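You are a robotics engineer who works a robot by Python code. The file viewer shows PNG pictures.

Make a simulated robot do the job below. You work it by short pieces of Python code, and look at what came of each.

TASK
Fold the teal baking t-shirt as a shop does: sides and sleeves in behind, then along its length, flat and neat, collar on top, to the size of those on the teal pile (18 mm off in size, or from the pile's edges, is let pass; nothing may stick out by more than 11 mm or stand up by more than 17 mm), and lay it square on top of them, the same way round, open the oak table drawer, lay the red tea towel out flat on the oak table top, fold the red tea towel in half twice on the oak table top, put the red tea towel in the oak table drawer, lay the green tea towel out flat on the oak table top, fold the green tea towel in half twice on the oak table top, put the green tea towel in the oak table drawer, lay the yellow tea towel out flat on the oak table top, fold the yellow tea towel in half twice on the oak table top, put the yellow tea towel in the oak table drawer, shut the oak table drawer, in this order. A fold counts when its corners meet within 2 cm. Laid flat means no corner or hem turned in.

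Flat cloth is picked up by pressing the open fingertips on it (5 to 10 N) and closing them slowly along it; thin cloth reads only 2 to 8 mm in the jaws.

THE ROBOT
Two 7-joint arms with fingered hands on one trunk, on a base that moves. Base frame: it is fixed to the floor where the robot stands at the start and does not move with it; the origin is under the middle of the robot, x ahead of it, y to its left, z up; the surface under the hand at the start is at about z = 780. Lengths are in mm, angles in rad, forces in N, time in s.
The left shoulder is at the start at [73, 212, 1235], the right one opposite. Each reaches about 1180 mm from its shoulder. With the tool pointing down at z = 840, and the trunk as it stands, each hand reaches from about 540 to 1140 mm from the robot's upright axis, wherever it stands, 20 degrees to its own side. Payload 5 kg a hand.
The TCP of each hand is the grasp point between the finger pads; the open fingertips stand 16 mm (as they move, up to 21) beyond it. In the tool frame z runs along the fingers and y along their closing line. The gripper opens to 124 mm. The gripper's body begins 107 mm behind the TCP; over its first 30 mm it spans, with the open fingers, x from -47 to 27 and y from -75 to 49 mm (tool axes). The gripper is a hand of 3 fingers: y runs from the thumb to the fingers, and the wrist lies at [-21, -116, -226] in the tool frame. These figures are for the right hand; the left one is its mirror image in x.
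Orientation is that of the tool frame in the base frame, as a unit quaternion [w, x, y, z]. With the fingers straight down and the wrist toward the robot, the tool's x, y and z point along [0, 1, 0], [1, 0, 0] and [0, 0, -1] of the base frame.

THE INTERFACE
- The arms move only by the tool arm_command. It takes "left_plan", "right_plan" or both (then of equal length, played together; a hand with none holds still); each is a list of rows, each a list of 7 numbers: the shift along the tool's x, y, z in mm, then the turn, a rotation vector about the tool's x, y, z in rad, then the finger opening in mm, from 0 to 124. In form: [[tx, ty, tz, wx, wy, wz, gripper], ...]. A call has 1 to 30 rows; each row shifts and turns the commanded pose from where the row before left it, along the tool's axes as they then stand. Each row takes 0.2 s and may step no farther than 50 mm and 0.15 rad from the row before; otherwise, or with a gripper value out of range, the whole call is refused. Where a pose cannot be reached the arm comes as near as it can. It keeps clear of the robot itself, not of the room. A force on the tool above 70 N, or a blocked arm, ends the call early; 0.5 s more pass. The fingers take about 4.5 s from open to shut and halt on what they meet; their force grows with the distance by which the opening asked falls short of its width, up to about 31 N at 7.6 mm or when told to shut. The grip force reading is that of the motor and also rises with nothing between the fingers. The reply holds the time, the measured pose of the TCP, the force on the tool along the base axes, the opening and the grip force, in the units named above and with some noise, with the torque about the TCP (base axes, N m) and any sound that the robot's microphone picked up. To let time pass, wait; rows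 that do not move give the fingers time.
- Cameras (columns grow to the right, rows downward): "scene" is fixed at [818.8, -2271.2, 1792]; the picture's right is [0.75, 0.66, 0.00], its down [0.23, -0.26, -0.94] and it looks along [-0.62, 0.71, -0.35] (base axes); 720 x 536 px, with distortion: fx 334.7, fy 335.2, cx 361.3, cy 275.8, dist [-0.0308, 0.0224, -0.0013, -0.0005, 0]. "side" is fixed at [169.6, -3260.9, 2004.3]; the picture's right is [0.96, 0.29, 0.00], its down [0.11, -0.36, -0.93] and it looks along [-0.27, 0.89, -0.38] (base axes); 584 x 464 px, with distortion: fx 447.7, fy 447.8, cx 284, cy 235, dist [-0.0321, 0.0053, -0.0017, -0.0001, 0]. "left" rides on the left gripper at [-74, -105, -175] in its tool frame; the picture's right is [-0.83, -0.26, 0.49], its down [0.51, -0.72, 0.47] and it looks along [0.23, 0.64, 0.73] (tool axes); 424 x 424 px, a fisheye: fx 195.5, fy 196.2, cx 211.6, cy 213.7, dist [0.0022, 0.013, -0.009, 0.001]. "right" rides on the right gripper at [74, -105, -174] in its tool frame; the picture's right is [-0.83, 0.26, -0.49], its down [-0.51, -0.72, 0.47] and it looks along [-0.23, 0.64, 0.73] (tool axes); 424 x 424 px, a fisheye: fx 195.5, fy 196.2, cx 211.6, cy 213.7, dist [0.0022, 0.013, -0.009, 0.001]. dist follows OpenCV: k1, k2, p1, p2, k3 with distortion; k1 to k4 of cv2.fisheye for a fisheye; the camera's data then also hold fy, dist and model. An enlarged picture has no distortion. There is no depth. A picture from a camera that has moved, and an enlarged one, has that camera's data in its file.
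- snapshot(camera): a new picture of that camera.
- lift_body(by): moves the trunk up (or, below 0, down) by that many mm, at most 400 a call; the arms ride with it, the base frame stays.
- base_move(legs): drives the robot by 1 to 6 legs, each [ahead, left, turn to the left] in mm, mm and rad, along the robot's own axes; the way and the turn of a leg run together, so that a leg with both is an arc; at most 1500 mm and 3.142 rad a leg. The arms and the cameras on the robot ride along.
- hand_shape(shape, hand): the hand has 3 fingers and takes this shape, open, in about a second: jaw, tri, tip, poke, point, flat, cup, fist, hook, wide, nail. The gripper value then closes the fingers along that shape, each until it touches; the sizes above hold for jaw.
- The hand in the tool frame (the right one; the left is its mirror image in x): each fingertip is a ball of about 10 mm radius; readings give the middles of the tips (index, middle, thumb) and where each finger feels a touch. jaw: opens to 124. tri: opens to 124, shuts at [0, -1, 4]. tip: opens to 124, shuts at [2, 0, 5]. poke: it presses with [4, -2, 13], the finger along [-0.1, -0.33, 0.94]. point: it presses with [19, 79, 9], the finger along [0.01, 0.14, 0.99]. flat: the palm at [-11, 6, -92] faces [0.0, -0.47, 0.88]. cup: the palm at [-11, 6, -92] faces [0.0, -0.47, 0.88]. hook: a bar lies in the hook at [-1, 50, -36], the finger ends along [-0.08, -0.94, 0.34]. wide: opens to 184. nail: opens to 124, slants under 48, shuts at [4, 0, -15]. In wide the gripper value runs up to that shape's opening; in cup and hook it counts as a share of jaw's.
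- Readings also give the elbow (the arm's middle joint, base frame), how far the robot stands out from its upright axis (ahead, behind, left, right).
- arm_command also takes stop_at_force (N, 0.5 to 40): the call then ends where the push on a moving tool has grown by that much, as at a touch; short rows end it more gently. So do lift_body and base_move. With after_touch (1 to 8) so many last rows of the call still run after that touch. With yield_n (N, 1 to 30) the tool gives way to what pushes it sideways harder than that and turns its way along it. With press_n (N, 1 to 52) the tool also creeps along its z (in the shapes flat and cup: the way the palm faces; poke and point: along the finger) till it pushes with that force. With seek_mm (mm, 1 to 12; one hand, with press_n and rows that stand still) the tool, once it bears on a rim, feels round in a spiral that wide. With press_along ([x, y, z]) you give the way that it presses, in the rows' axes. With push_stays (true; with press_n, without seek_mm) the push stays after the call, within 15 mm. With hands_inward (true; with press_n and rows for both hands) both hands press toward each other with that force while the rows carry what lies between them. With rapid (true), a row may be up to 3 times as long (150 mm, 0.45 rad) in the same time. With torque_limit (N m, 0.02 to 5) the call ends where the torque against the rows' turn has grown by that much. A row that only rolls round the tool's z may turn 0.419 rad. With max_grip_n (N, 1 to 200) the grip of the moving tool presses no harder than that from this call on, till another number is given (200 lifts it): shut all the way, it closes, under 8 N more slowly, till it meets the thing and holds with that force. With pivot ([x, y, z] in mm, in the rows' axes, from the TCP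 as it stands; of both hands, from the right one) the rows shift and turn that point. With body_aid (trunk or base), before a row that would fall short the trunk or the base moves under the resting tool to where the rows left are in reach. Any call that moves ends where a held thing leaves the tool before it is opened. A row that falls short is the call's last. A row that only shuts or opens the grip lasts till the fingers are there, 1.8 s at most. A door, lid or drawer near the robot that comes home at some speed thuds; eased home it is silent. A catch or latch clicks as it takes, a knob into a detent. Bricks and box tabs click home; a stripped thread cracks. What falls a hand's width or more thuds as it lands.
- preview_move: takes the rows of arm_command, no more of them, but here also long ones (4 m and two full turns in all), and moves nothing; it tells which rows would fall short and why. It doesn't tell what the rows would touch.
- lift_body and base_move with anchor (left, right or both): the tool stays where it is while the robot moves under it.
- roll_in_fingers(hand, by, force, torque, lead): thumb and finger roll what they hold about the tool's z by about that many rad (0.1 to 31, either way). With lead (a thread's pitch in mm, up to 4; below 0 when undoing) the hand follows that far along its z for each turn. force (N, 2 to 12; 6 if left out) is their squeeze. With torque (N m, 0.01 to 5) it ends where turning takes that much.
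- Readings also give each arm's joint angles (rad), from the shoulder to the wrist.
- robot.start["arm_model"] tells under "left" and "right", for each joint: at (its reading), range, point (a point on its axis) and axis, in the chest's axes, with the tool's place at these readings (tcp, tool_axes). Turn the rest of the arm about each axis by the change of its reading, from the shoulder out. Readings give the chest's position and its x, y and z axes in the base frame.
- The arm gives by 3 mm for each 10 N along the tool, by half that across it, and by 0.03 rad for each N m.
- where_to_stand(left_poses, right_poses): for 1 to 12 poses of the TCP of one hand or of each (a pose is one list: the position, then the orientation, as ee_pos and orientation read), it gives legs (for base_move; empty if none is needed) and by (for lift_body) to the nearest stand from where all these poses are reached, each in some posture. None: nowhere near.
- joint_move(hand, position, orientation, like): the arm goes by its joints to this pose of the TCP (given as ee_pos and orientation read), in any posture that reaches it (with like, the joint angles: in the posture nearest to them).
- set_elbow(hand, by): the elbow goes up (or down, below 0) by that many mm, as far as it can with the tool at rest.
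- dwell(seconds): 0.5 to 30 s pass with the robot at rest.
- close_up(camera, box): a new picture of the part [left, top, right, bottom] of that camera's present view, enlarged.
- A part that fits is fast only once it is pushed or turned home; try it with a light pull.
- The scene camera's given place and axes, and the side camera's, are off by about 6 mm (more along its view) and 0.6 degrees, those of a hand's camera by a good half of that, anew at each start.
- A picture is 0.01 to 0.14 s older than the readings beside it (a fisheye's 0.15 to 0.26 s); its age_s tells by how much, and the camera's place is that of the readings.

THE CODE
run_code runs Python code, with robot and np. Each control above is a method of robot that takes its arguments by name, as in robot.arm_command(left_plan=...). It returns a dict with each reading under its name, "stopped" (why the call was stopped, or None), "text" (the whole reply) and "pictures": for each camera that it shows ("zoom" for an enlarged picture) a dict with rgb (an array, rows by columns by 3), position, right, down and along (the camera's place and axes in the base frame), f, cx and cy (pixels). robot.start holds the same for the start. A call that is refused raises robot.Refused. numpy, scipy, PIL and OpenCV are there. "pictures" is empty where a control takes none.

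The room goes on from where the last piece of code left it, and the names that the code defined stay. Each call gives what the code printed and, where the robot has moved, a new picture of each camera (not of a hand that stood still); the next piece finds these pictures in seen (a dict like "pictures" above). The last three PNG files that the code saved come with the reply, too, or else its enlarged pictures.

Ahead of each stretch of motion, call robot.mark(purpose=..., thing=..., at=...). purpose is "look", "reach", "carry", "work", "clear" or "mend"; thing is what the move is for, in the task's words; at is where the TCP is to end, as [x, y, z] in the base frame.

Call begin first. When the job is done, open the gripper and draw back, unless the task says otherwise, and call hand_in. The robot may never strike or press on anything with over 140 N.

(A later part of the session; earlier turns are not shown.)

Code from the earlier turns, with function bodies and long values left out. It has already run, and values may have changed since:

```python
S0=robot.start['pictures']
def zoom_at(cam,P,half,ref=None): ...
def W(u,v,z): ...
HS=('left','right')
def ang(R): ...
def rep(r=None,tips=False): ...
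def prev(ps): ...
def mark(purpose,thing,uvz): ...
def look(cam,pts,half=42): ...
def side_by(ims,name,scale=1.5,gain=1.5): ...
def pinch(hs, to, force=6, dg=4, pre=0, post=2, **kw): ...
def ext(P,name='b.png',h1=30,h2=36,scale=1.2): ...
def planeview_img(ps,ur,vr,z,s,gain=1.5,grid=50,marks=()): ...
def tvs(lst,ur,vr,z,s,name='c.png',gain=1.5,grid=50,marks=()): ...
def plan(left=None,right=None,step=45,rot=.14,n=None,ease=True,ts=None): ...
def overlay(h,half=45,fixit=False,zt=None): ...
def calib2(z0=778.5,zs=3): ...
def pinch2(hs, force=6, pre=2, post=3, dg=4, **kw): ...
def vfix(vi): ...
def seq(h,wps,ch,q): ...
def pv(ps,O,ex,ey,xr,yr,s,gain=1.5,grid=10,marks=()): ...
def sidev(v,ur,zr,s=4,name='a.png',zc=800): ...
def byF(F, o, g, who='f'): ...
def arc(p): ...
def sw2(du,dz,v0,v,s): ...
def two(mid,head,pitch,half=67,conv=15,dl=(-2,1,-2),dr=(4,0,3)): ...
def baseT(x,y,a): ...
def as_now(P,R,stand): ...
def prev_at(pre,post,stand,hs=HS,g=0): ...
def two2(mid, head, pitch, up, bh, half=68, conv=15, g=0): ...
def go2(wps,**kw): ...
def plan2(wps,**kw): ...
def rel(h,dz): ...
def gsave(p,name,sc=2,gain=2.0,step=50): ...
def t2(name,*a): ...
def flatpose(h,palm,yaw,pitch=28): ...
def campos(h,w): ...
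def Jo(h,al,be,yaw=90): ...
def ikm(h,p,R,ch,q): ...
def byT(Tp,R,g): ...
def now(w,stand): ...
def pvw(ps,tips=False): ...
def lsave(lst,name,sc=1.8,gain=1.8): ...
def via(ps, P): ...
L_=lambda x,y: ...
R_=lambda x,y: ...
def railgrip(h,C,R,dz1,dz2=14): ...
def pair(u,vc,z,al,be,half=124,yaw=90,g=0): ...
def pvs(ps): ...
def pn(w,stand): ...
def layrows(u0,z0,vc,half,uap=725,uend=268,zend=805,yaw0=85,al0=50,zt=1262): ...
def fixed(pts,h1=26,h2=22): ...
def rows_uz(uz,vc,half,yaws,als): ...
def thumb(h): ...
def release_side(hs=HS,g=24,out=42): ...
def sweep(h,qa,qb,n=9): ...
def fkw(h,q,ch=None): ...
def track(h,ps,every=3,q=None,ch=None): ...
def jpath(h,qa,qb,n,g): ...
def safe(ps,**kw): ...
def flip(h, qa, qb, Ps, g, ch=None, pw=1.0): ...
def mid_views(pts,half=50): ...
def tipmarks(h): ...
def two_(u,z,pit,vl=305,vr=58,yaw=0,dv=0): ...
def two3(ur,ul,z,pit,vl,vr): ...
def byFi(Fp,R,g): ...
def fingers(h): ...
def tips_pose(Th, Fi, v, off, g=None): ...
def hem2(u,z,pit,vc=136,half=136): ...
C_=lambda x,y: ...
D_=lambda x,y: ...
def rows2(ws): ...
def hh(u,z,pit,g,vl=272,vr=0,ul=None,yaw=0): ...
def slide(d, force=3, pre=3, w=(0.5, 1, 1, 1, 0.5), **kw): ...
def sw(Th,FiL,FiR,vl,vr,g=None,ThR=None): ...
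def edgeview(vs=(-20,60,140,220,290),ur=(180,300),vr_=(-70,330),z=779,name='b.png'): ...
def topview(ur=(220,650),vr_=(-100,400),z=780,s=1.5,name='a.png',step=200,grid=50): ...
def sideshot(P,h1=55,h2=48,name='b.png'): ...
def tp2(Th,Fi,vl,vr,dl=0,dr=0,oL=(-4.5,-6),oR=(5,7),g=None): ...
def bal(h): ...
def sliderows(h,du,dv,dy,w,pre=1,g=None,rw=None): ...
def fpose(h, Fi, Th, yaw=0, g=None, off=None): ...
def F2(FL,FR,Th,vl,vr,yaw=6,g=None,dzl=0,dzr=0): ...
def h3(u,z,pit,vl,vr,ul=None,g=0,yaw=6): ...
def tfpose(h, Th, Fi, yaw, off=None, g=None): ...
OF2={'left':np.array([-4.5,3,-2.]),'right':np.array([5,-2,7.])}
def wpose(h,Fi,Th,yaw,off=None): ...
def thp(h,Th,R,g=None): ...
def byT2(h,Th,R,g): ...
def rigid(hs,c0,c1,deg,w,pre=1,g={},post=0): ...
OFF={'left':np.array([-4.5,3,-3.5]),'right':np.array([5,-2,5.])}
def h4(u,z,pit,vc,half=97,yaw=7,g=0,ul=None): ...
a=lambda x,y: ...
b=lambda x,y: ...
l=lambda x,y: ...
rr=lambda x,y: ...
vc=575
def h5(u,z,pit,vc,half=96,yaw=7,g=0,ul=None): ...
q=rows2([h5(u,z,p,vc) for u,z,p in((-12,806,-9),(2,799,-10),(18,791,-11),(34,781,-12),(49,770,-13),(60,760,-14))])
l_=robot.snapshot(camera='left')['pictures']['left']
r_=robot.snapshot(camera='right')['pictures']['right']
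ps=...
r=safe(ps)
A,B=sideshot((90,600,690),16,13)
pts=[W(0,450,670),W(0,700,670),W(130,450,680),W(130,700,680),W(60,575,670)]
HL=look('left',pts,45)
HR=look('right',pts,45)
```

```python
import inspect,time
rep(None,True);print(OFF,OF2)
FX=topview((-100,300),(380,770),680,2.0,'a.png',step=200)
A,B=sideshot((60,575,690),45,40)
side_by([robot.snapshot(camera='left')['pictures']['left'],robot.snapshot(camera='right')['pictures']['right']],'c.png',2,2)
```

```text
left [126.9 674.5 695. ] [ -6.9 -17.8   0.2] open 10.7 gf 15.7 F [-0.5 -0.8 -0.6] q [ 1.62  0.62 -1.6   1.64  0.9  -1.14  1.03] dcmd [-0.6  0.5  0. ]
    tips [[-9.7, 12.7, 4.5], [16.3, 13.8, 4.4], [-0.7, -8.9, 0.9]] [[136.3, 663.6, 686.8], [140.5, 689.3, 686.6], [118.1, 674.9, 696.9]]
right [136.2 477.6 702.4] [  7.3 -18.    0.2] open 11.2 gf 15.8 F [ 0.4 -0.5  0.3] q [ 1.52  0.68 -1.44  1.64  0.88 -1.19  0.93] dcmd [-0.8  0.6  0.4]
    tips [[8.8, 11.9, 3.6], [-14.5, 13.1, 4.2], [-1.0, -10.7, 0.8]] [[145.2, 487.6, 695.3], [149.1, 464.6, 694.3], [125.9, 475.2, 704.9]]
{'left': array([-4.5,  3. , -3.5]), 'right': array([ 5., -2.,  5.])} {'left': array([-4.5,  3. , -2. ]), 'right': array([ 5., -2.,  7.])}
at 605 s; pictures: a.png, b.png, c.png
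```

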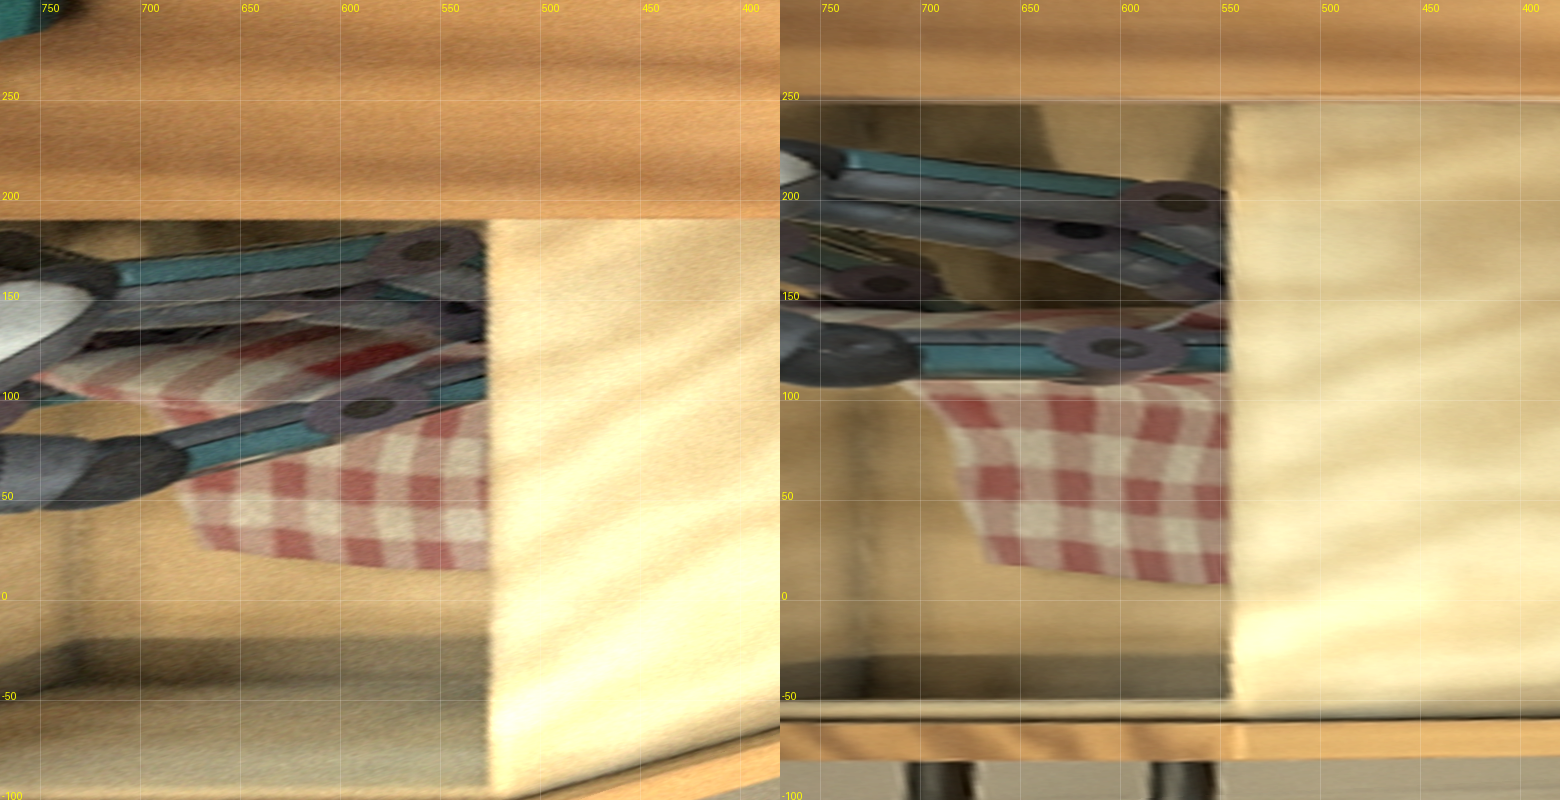

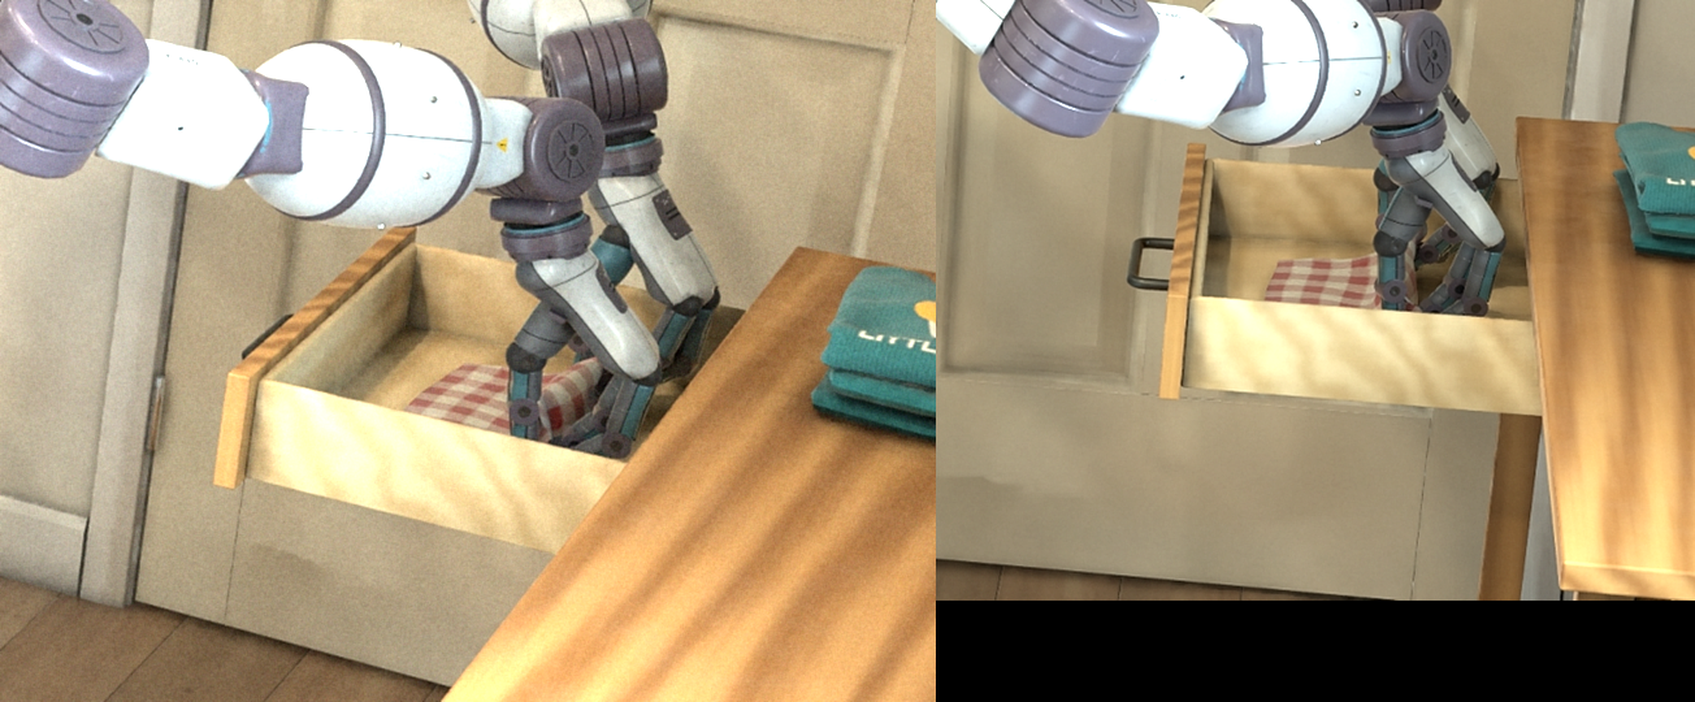

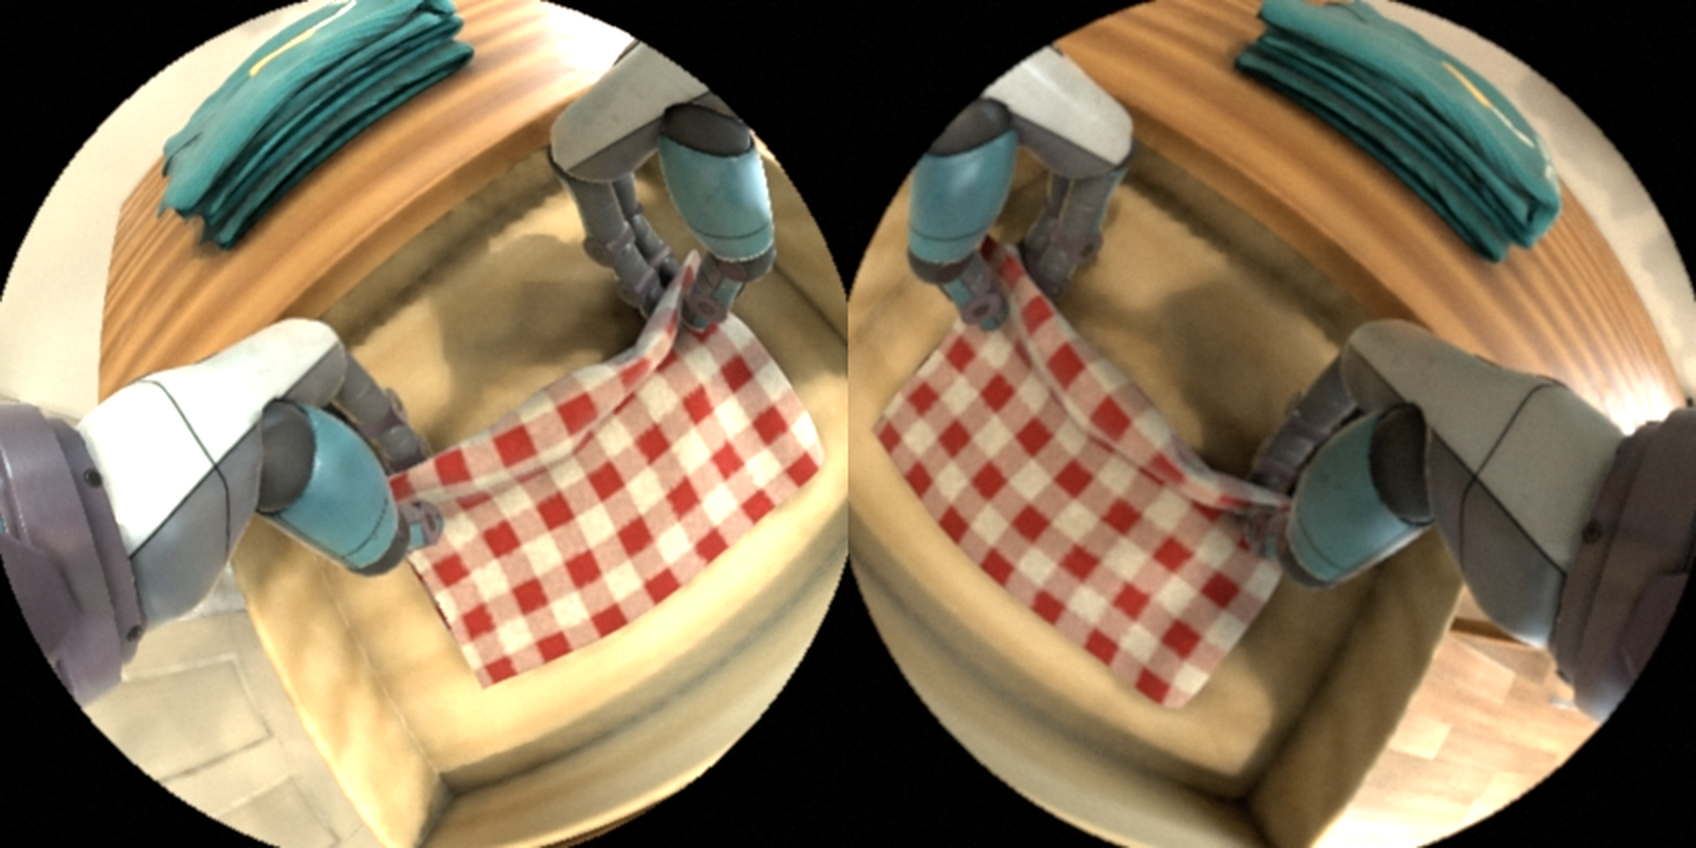

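```python
oL=np.array([-4.5,3,-3.5]);oR=np.array([5,-2,7.])
def tf2(uL,uR,zt,ah,zf,vl=672,vr=477,yaw=7,g=None): return dict(left=tfpose('left',(uL,vl,zt),(ah,zf),-yaw,oL,g),right=tfpose('right',(uR,vr,zt),(ah,zf),yaw,oR,g))
wps=[tf2(124,123,696,33,687),tf2(126,125,690,50,686),tf2(127,126,686,68,687)]
for w in wps: print({h:(np.round(w[h][0]),ang(w[h][1]).round(),round(w[h][2])) for h in w})
ps=plan2(wps,n=10)
for h in HS: track(h,ps[h],5)
mark('clear','red tea towel',wps[-1]['left'][0])
r=safe(ps);rep(r,True)
side_by([robot.snapshot(camera='left')['pictures']['left'],robot.snapshot(camera='right')['pictures']['right']],'c.png',2,2)
A,B=sideshot((60,575,690),35,30)
```

```text
{'left': (array([137., 673., 692.]), array([ -7., -15.,  -0.]), 14), 'right': (array([145., 477., 703.]), array([  7., -15.,   0.]), 14)}
{'left': (array([147., 672., 689.]), array([-7., -5., -0.]), 30), 'right': (array([155., 478., 699.]), array([ 7., -5.,  0.]), 30)}
{'left': (array([156., 671., 687.]), array([-7.,  1.,  0.]), 48), 'right': (array([165., 479., 698.]), array([ 7.,  1., -0.]), 48)}
    l [143. 672. 690.] [-7. -8. -0.] [ 1.56  0.65 -1.57  1.68  0.68 -1.07  1.12] 0 [-170. 1060. 1050.]
    l [156. 671. 687.] [-7.  1.  0.] [ 1.49  0.67 -1.53  1.72  0.45 -1.03  1.21] 0 [-180. 1070. 1030.]
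    r [152. 478. 701.] [ 7. -8. -0.] [ 1.47  0.71 -1.42  1.7   0.67 -1.11  1.03] 0 [-180.  100. 1030.]
    r [165. 479. 698.] [ 7.  1. -0.] [ 1.41  0.72 -1.4   1.74  0.46 -1.04  1.12] 0 [-200.   90. 1010.]
10: every row is in reach
left [156.1 670.9 687.7] [-7.1  0.6  0.2] open 44.5 gf 0.0 F [-0.5 -0.2 -1.1] q [ 1.54  0.67 -1.59  1.72  0.46 -1.01  1.25] dcmd [-0.1  0.1  0.5]
    tips [[-8.5, 32.8, 4.9], [16.4, 32.8, 4.6], [0.6, -34.7, 3.9]] [[187.7, 658.5, 683.1], [190.7, 683.2, 683.5], [121.8, 675.8, 683.4]]
right [163.9 479.8 698.3] [ 7.2  0.9 -0. ] open 45.1 gf 0.1 F [ 0.3 -0.4  0. ] q [ 1.44  0.73 -1.43  1.74  0.47 -1.03  1.14] dcmd [-0.8  0.7  0.6]
    tips [[9.2, 33.2, 4.5], [-15.8, 32.8, 4.9], [0.1, -33.8, 3.6]] [[195.8, 493.1, 694.3], [198.5, 468.3, 693.9], [130.4, 475.7, 694.2]]
t: 607.4 | left joints allow a turn about the tool's z of: [0.698, -2.094] | right joints allow a turn about the tool's z of: [2.269, -3.665] | trunk travel left (down, up): [-431.0, 132.0] | robot x, y, heading: [-617.9, 554.9, 0.073] | stands out: [830.0, 260.0, 560.0, 590.0] | chest position: [-567.8, 554.3, 1246.5] | stops so far: 1
at 608 s; pictures: scene, right, left, side, c.png, b.png
```

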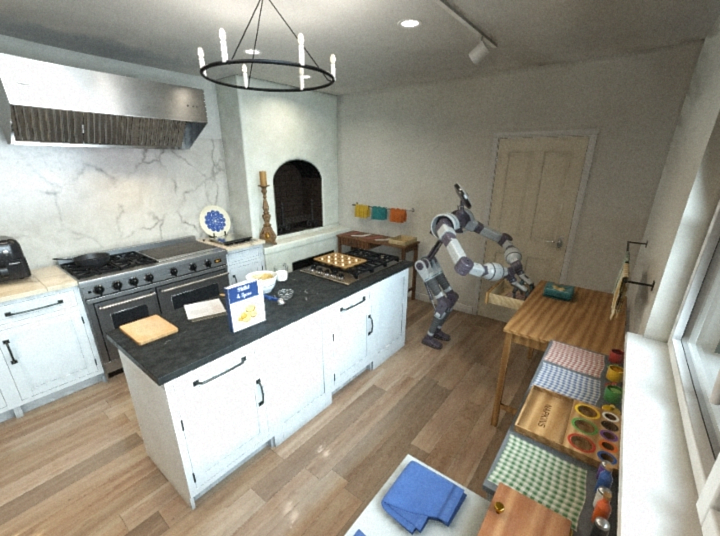

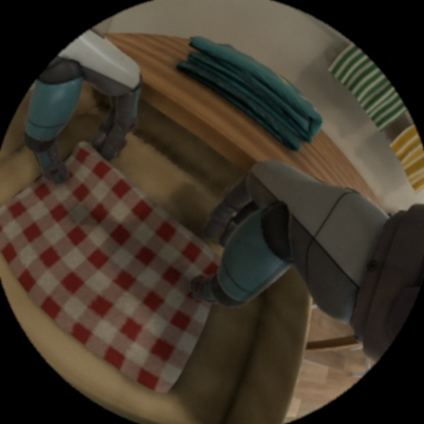

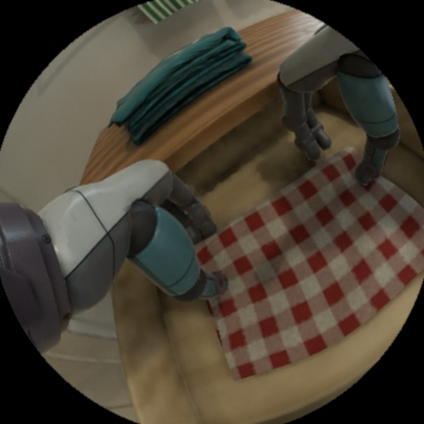

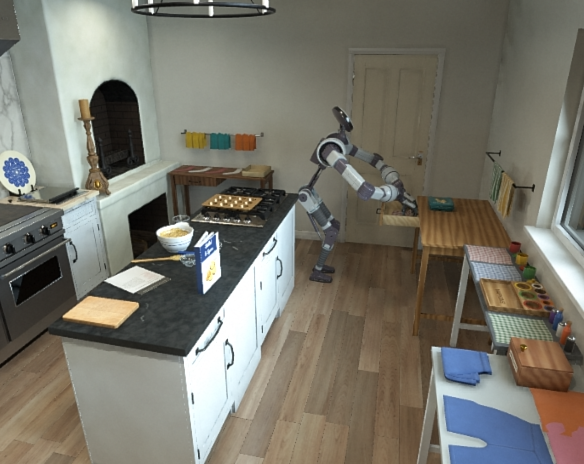

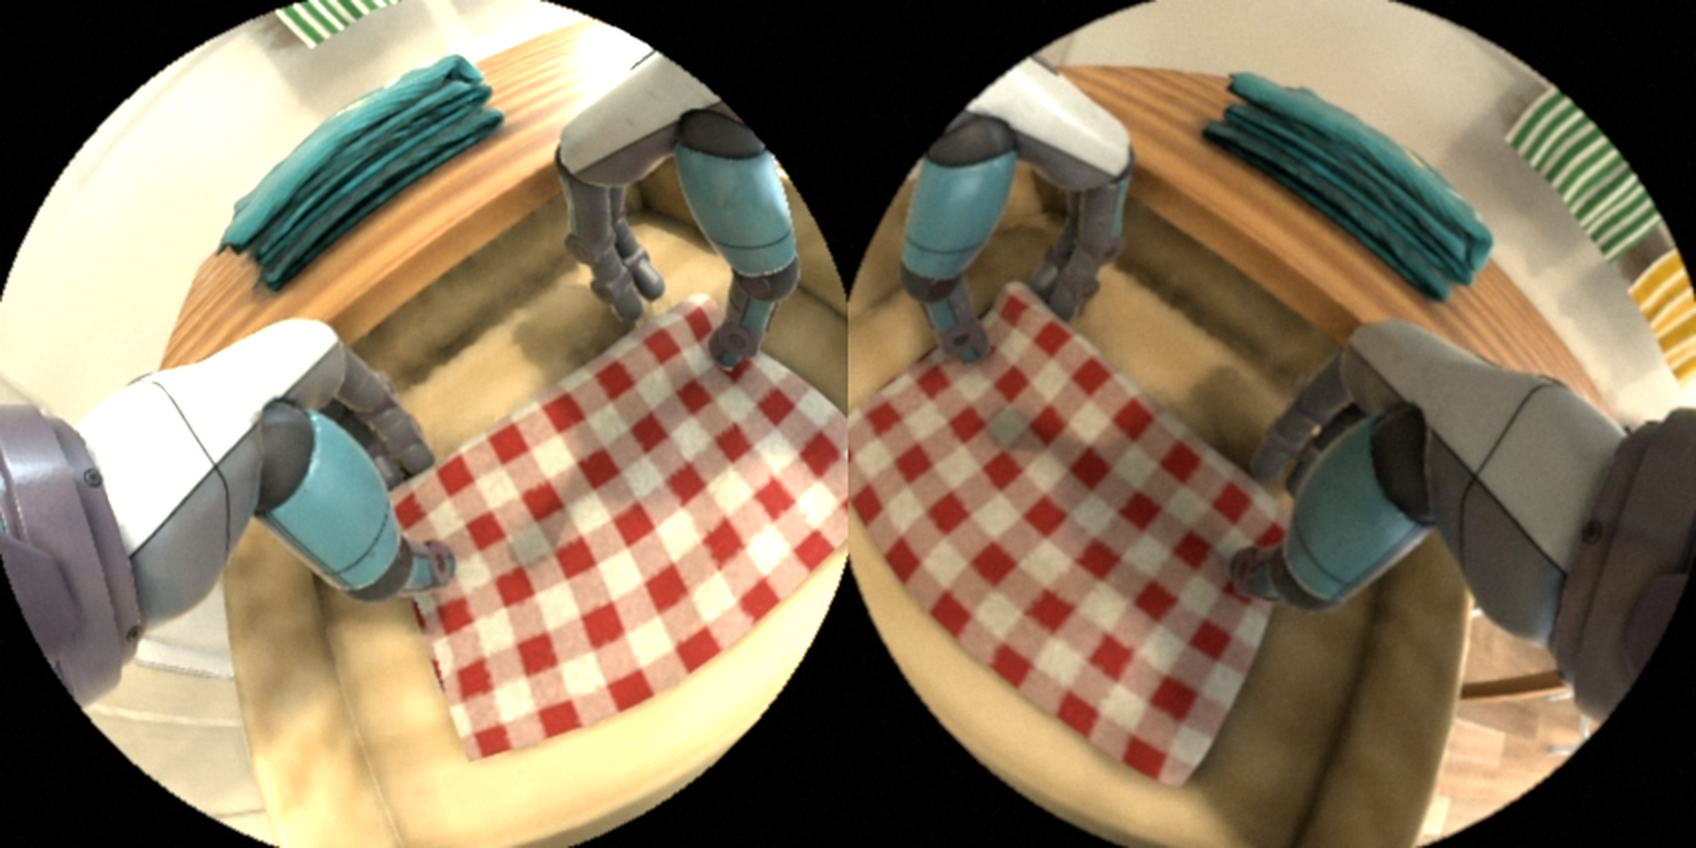

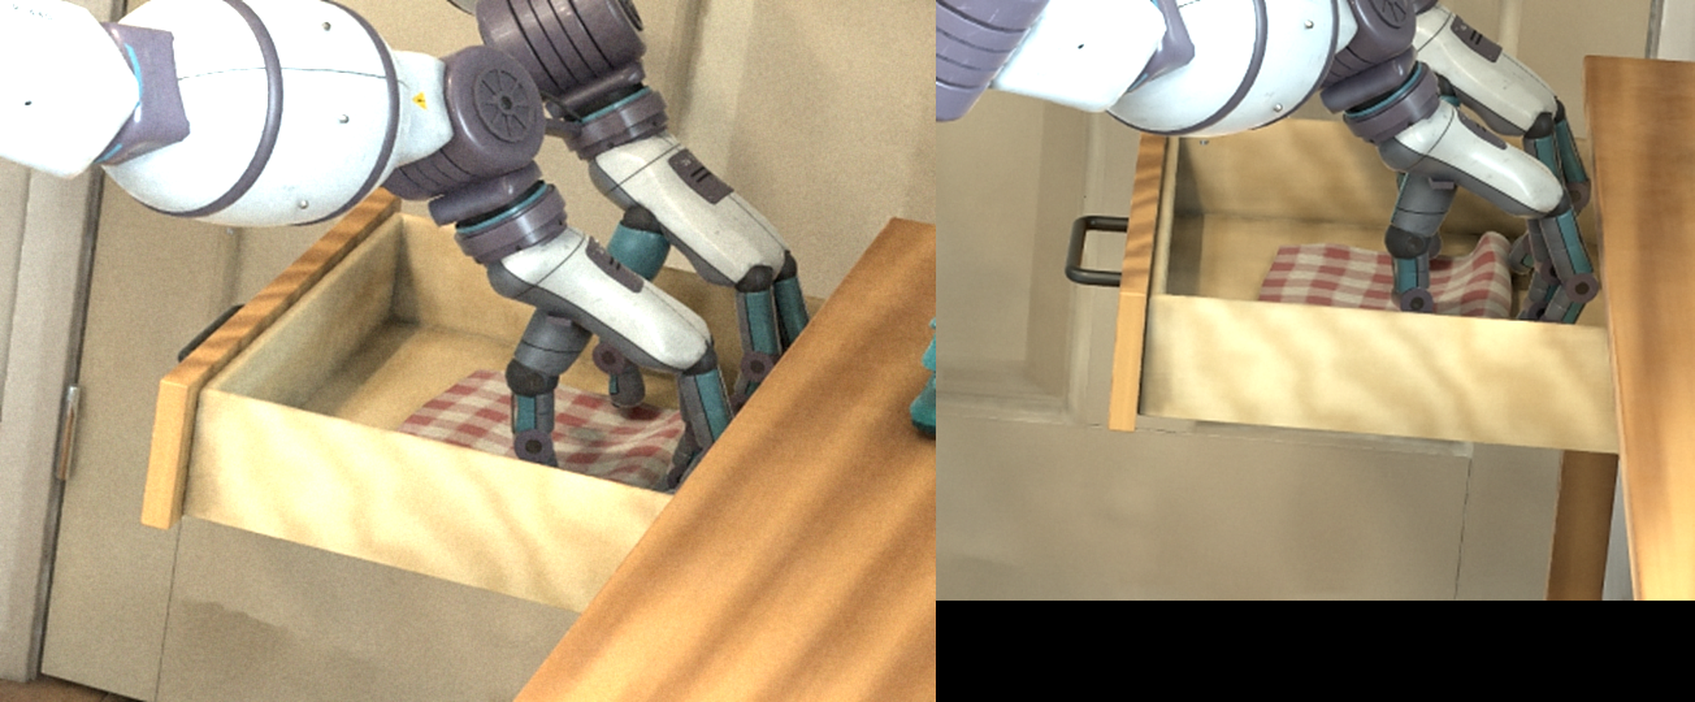

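```python
pts=[W(u,v,672) for u in(20,100,170) for v in(460,575,690)]
LL=look('left',pts,45);LR=look('right',pts,45)
tvs([LL,LR],(-40,220),(410,740),674,2.6,'a.png',gain=2.3,grid=20)
z1=zoom_at('left',W(70,455,672),50);z2=zoom_at('right',W(70,690,672),50);z3=zoom_at('left',W(60,690,672),45);z4=zoom_at('right',W(50,455,672),45)
lsave([z1,z4],'b.png',2,2.6);lsave([z2,z3],'c.png',2,2.6)
```

```text
at 608 s; pictures: a.png, b.png, c.png
```

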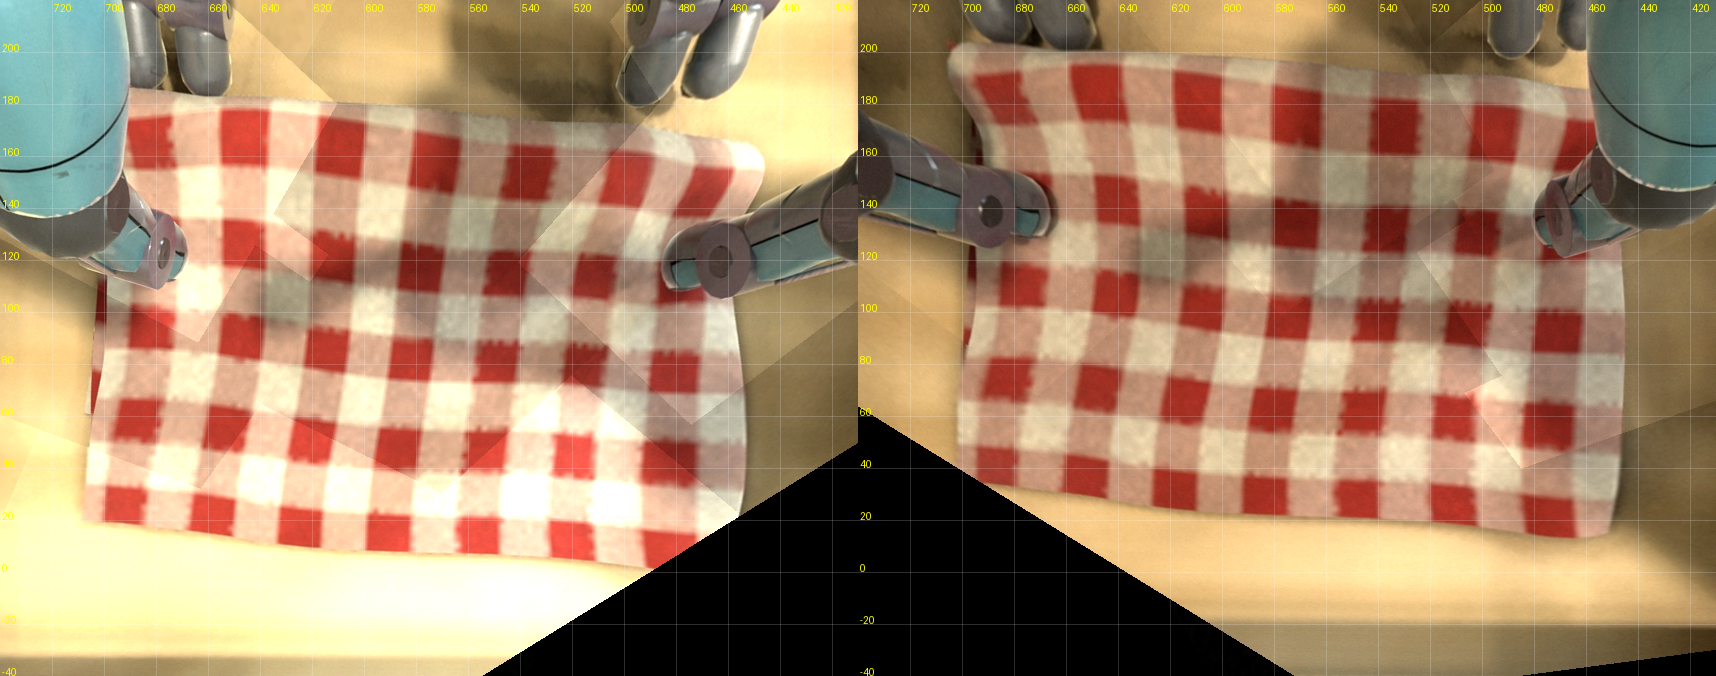

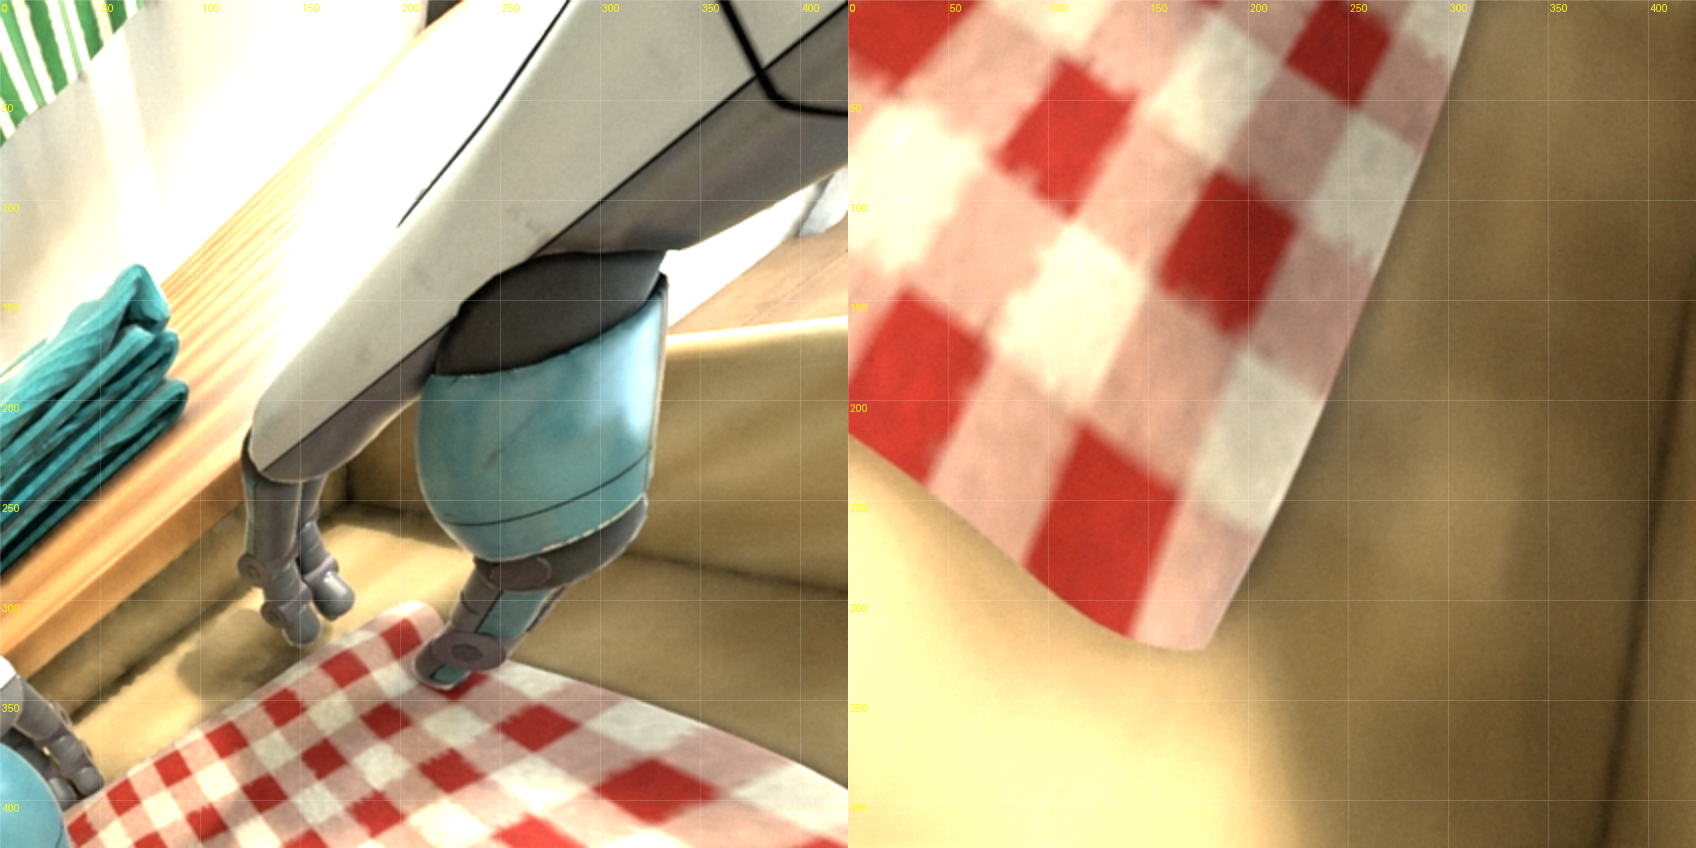

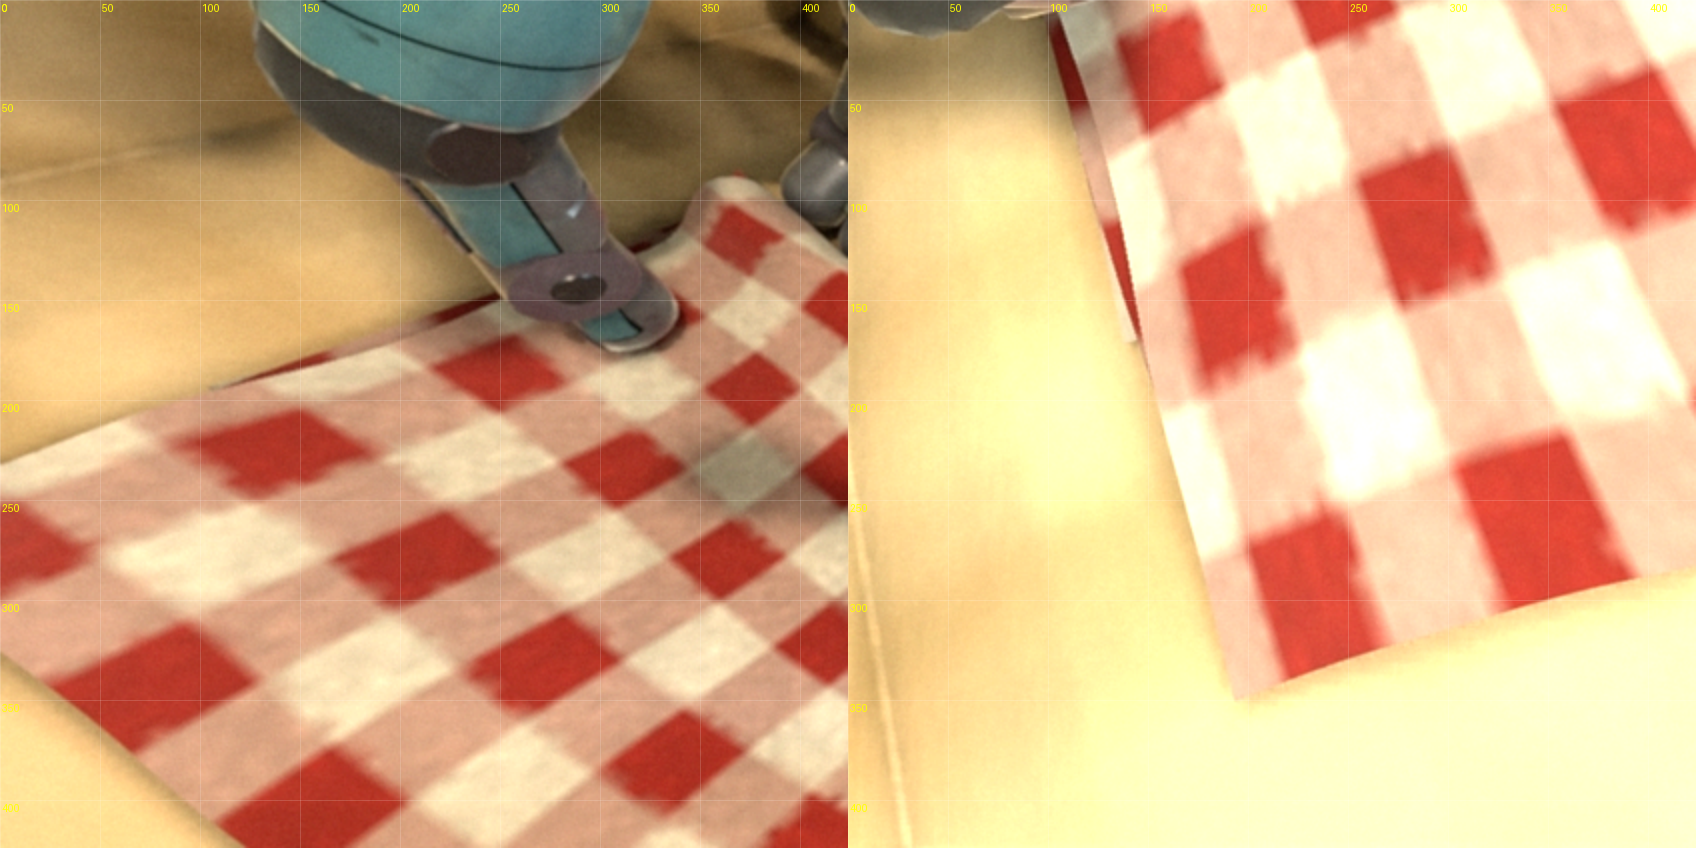

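```python
def haspic(x,d=0):
    if isinstance(x,dict): return 1 if 'rgb' in x else sum(haspic(y,d+1) for y in x.values()) if d<2 else 0
    if isinstance(x,(list,tuple)) and d<3: return sum(haspic(y,d+1) for y in x)
    return 0
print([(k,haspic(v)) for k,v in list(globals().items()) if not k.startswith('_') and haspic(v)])
a=zoom_at('side',W(110,640,680),13,S0['side']);b=zoom_at('scene',W(110,640,680)+np.array([25,-60,0]),14,S0['scene'])
side_by([a,b],'a.png',1.3,1.5)
z1=zoom_at('left',W(75,703,670),25);z2=zoom_at('right',W(150,700,680),25)
lsave([z1,z2],'b.png',2,2.4)
import os;print(os.listdir('.'))
```

```text
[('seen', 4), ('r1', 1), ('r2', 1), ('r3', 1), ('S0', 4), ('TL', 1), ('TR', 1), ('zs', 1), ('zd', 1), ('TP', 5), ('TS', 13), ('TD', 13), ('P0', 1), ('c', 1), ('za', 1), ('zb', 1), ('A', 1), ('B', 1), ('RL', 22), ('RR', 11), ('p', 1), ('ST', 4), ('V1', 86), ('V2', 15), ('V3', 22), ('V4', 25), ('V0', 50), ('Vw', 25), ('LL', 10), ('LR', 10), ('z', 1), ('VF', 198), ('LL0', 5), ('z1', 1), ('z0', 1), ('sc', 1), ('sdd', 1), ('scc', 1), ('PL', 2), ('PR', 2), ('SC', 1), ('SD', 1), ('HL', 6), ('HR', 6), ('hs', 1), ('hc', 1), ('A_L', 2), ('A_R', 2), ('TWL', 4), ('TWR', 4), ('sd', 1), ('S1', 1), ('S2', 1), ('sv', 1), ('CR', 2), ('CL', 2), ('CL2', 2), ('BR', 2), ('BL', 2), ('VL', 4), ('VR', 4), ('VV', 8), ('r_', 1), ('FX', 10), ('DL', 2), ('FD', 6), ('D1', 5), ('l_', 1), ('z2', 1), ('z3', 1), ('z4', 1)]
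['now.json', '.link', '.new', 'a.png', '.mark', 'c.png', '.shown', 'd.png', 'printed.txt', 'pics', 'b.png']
at 608 s; pictures: a.png, b.png
```

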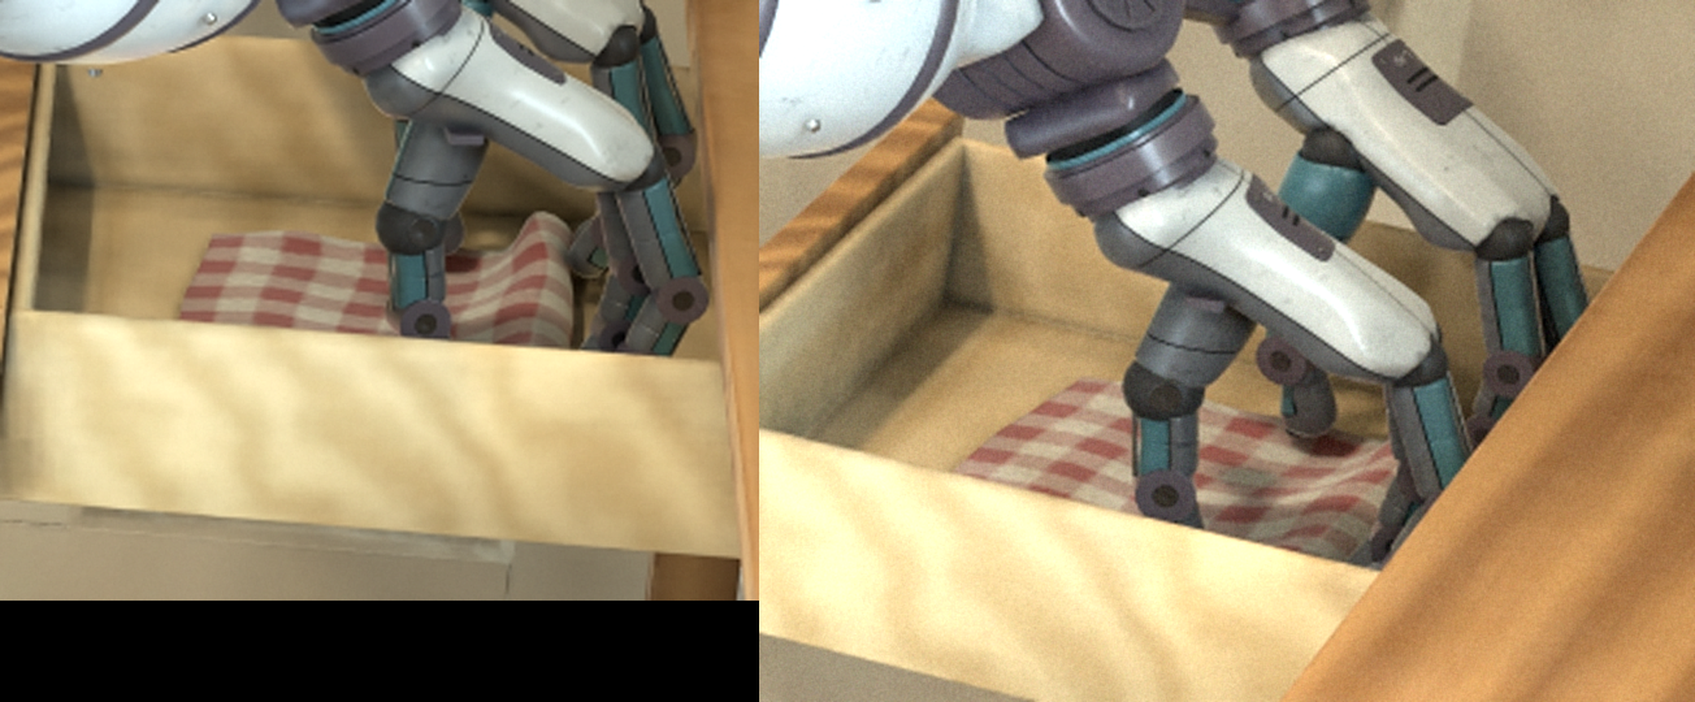

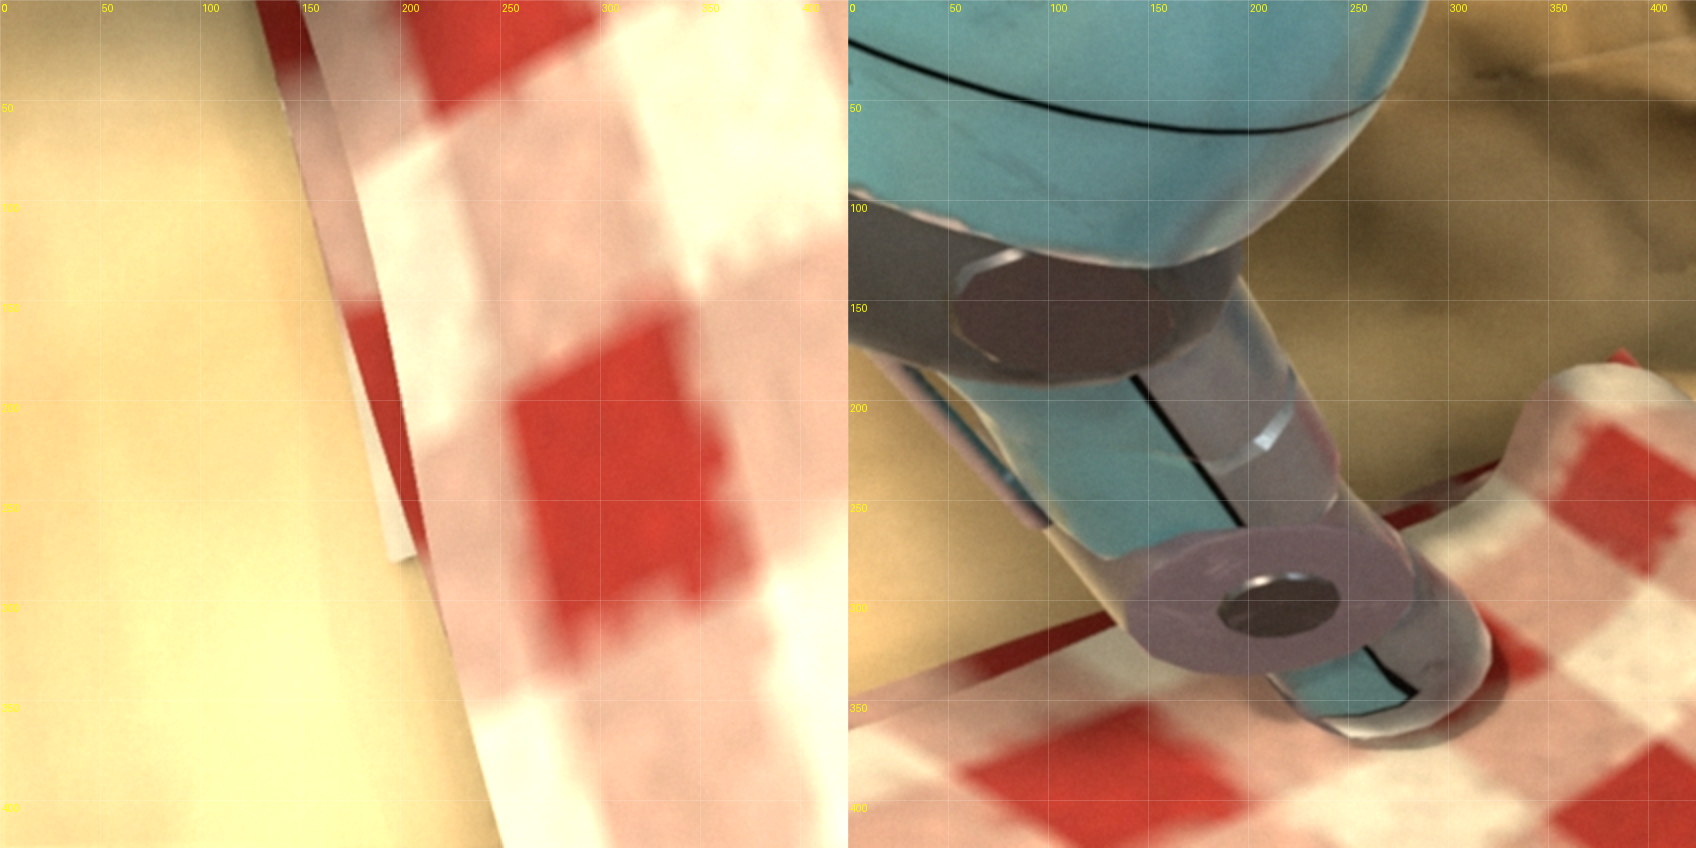

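```python
fs=sorted(os.listdir('pics'));print(len(fs),fs[:5],fs[-12:])
print(z1['rgb'][270,200],z1['rgb'][240,192],z1['rgb'][170,210],z1['rgb'][290,240],z1['rgb'][110,175],z1['rgb'][220,196])
L2=look('left',[W(u,700,670) for u in(30,70,110)],22);R2=look('right',[W(u,700,674) for u in(40,90,140,190)],22)
tvs([L2,R2],(0,220),(640,740),670,5,'a.png',gain=2.0,grid=10)
```

```text
5202 ['000_left.json', '000_left.png', '000_right.json', '000_right.png', '000_scene.json'] ['996_zoom.json', '996_zoom.png', '997_left.json', '997_left.png', '997_right.json', '997_right.png', '997_scene.json', '997_scene.png', '997_side.json', '997_side.png', '999_zoom.json', '999_zoom.png']
[104  96  78] [109  99  79] [110 103  85] [103  82  68] [93 72 58] [76 25 20]
at 608 s; pictures: a.png
```

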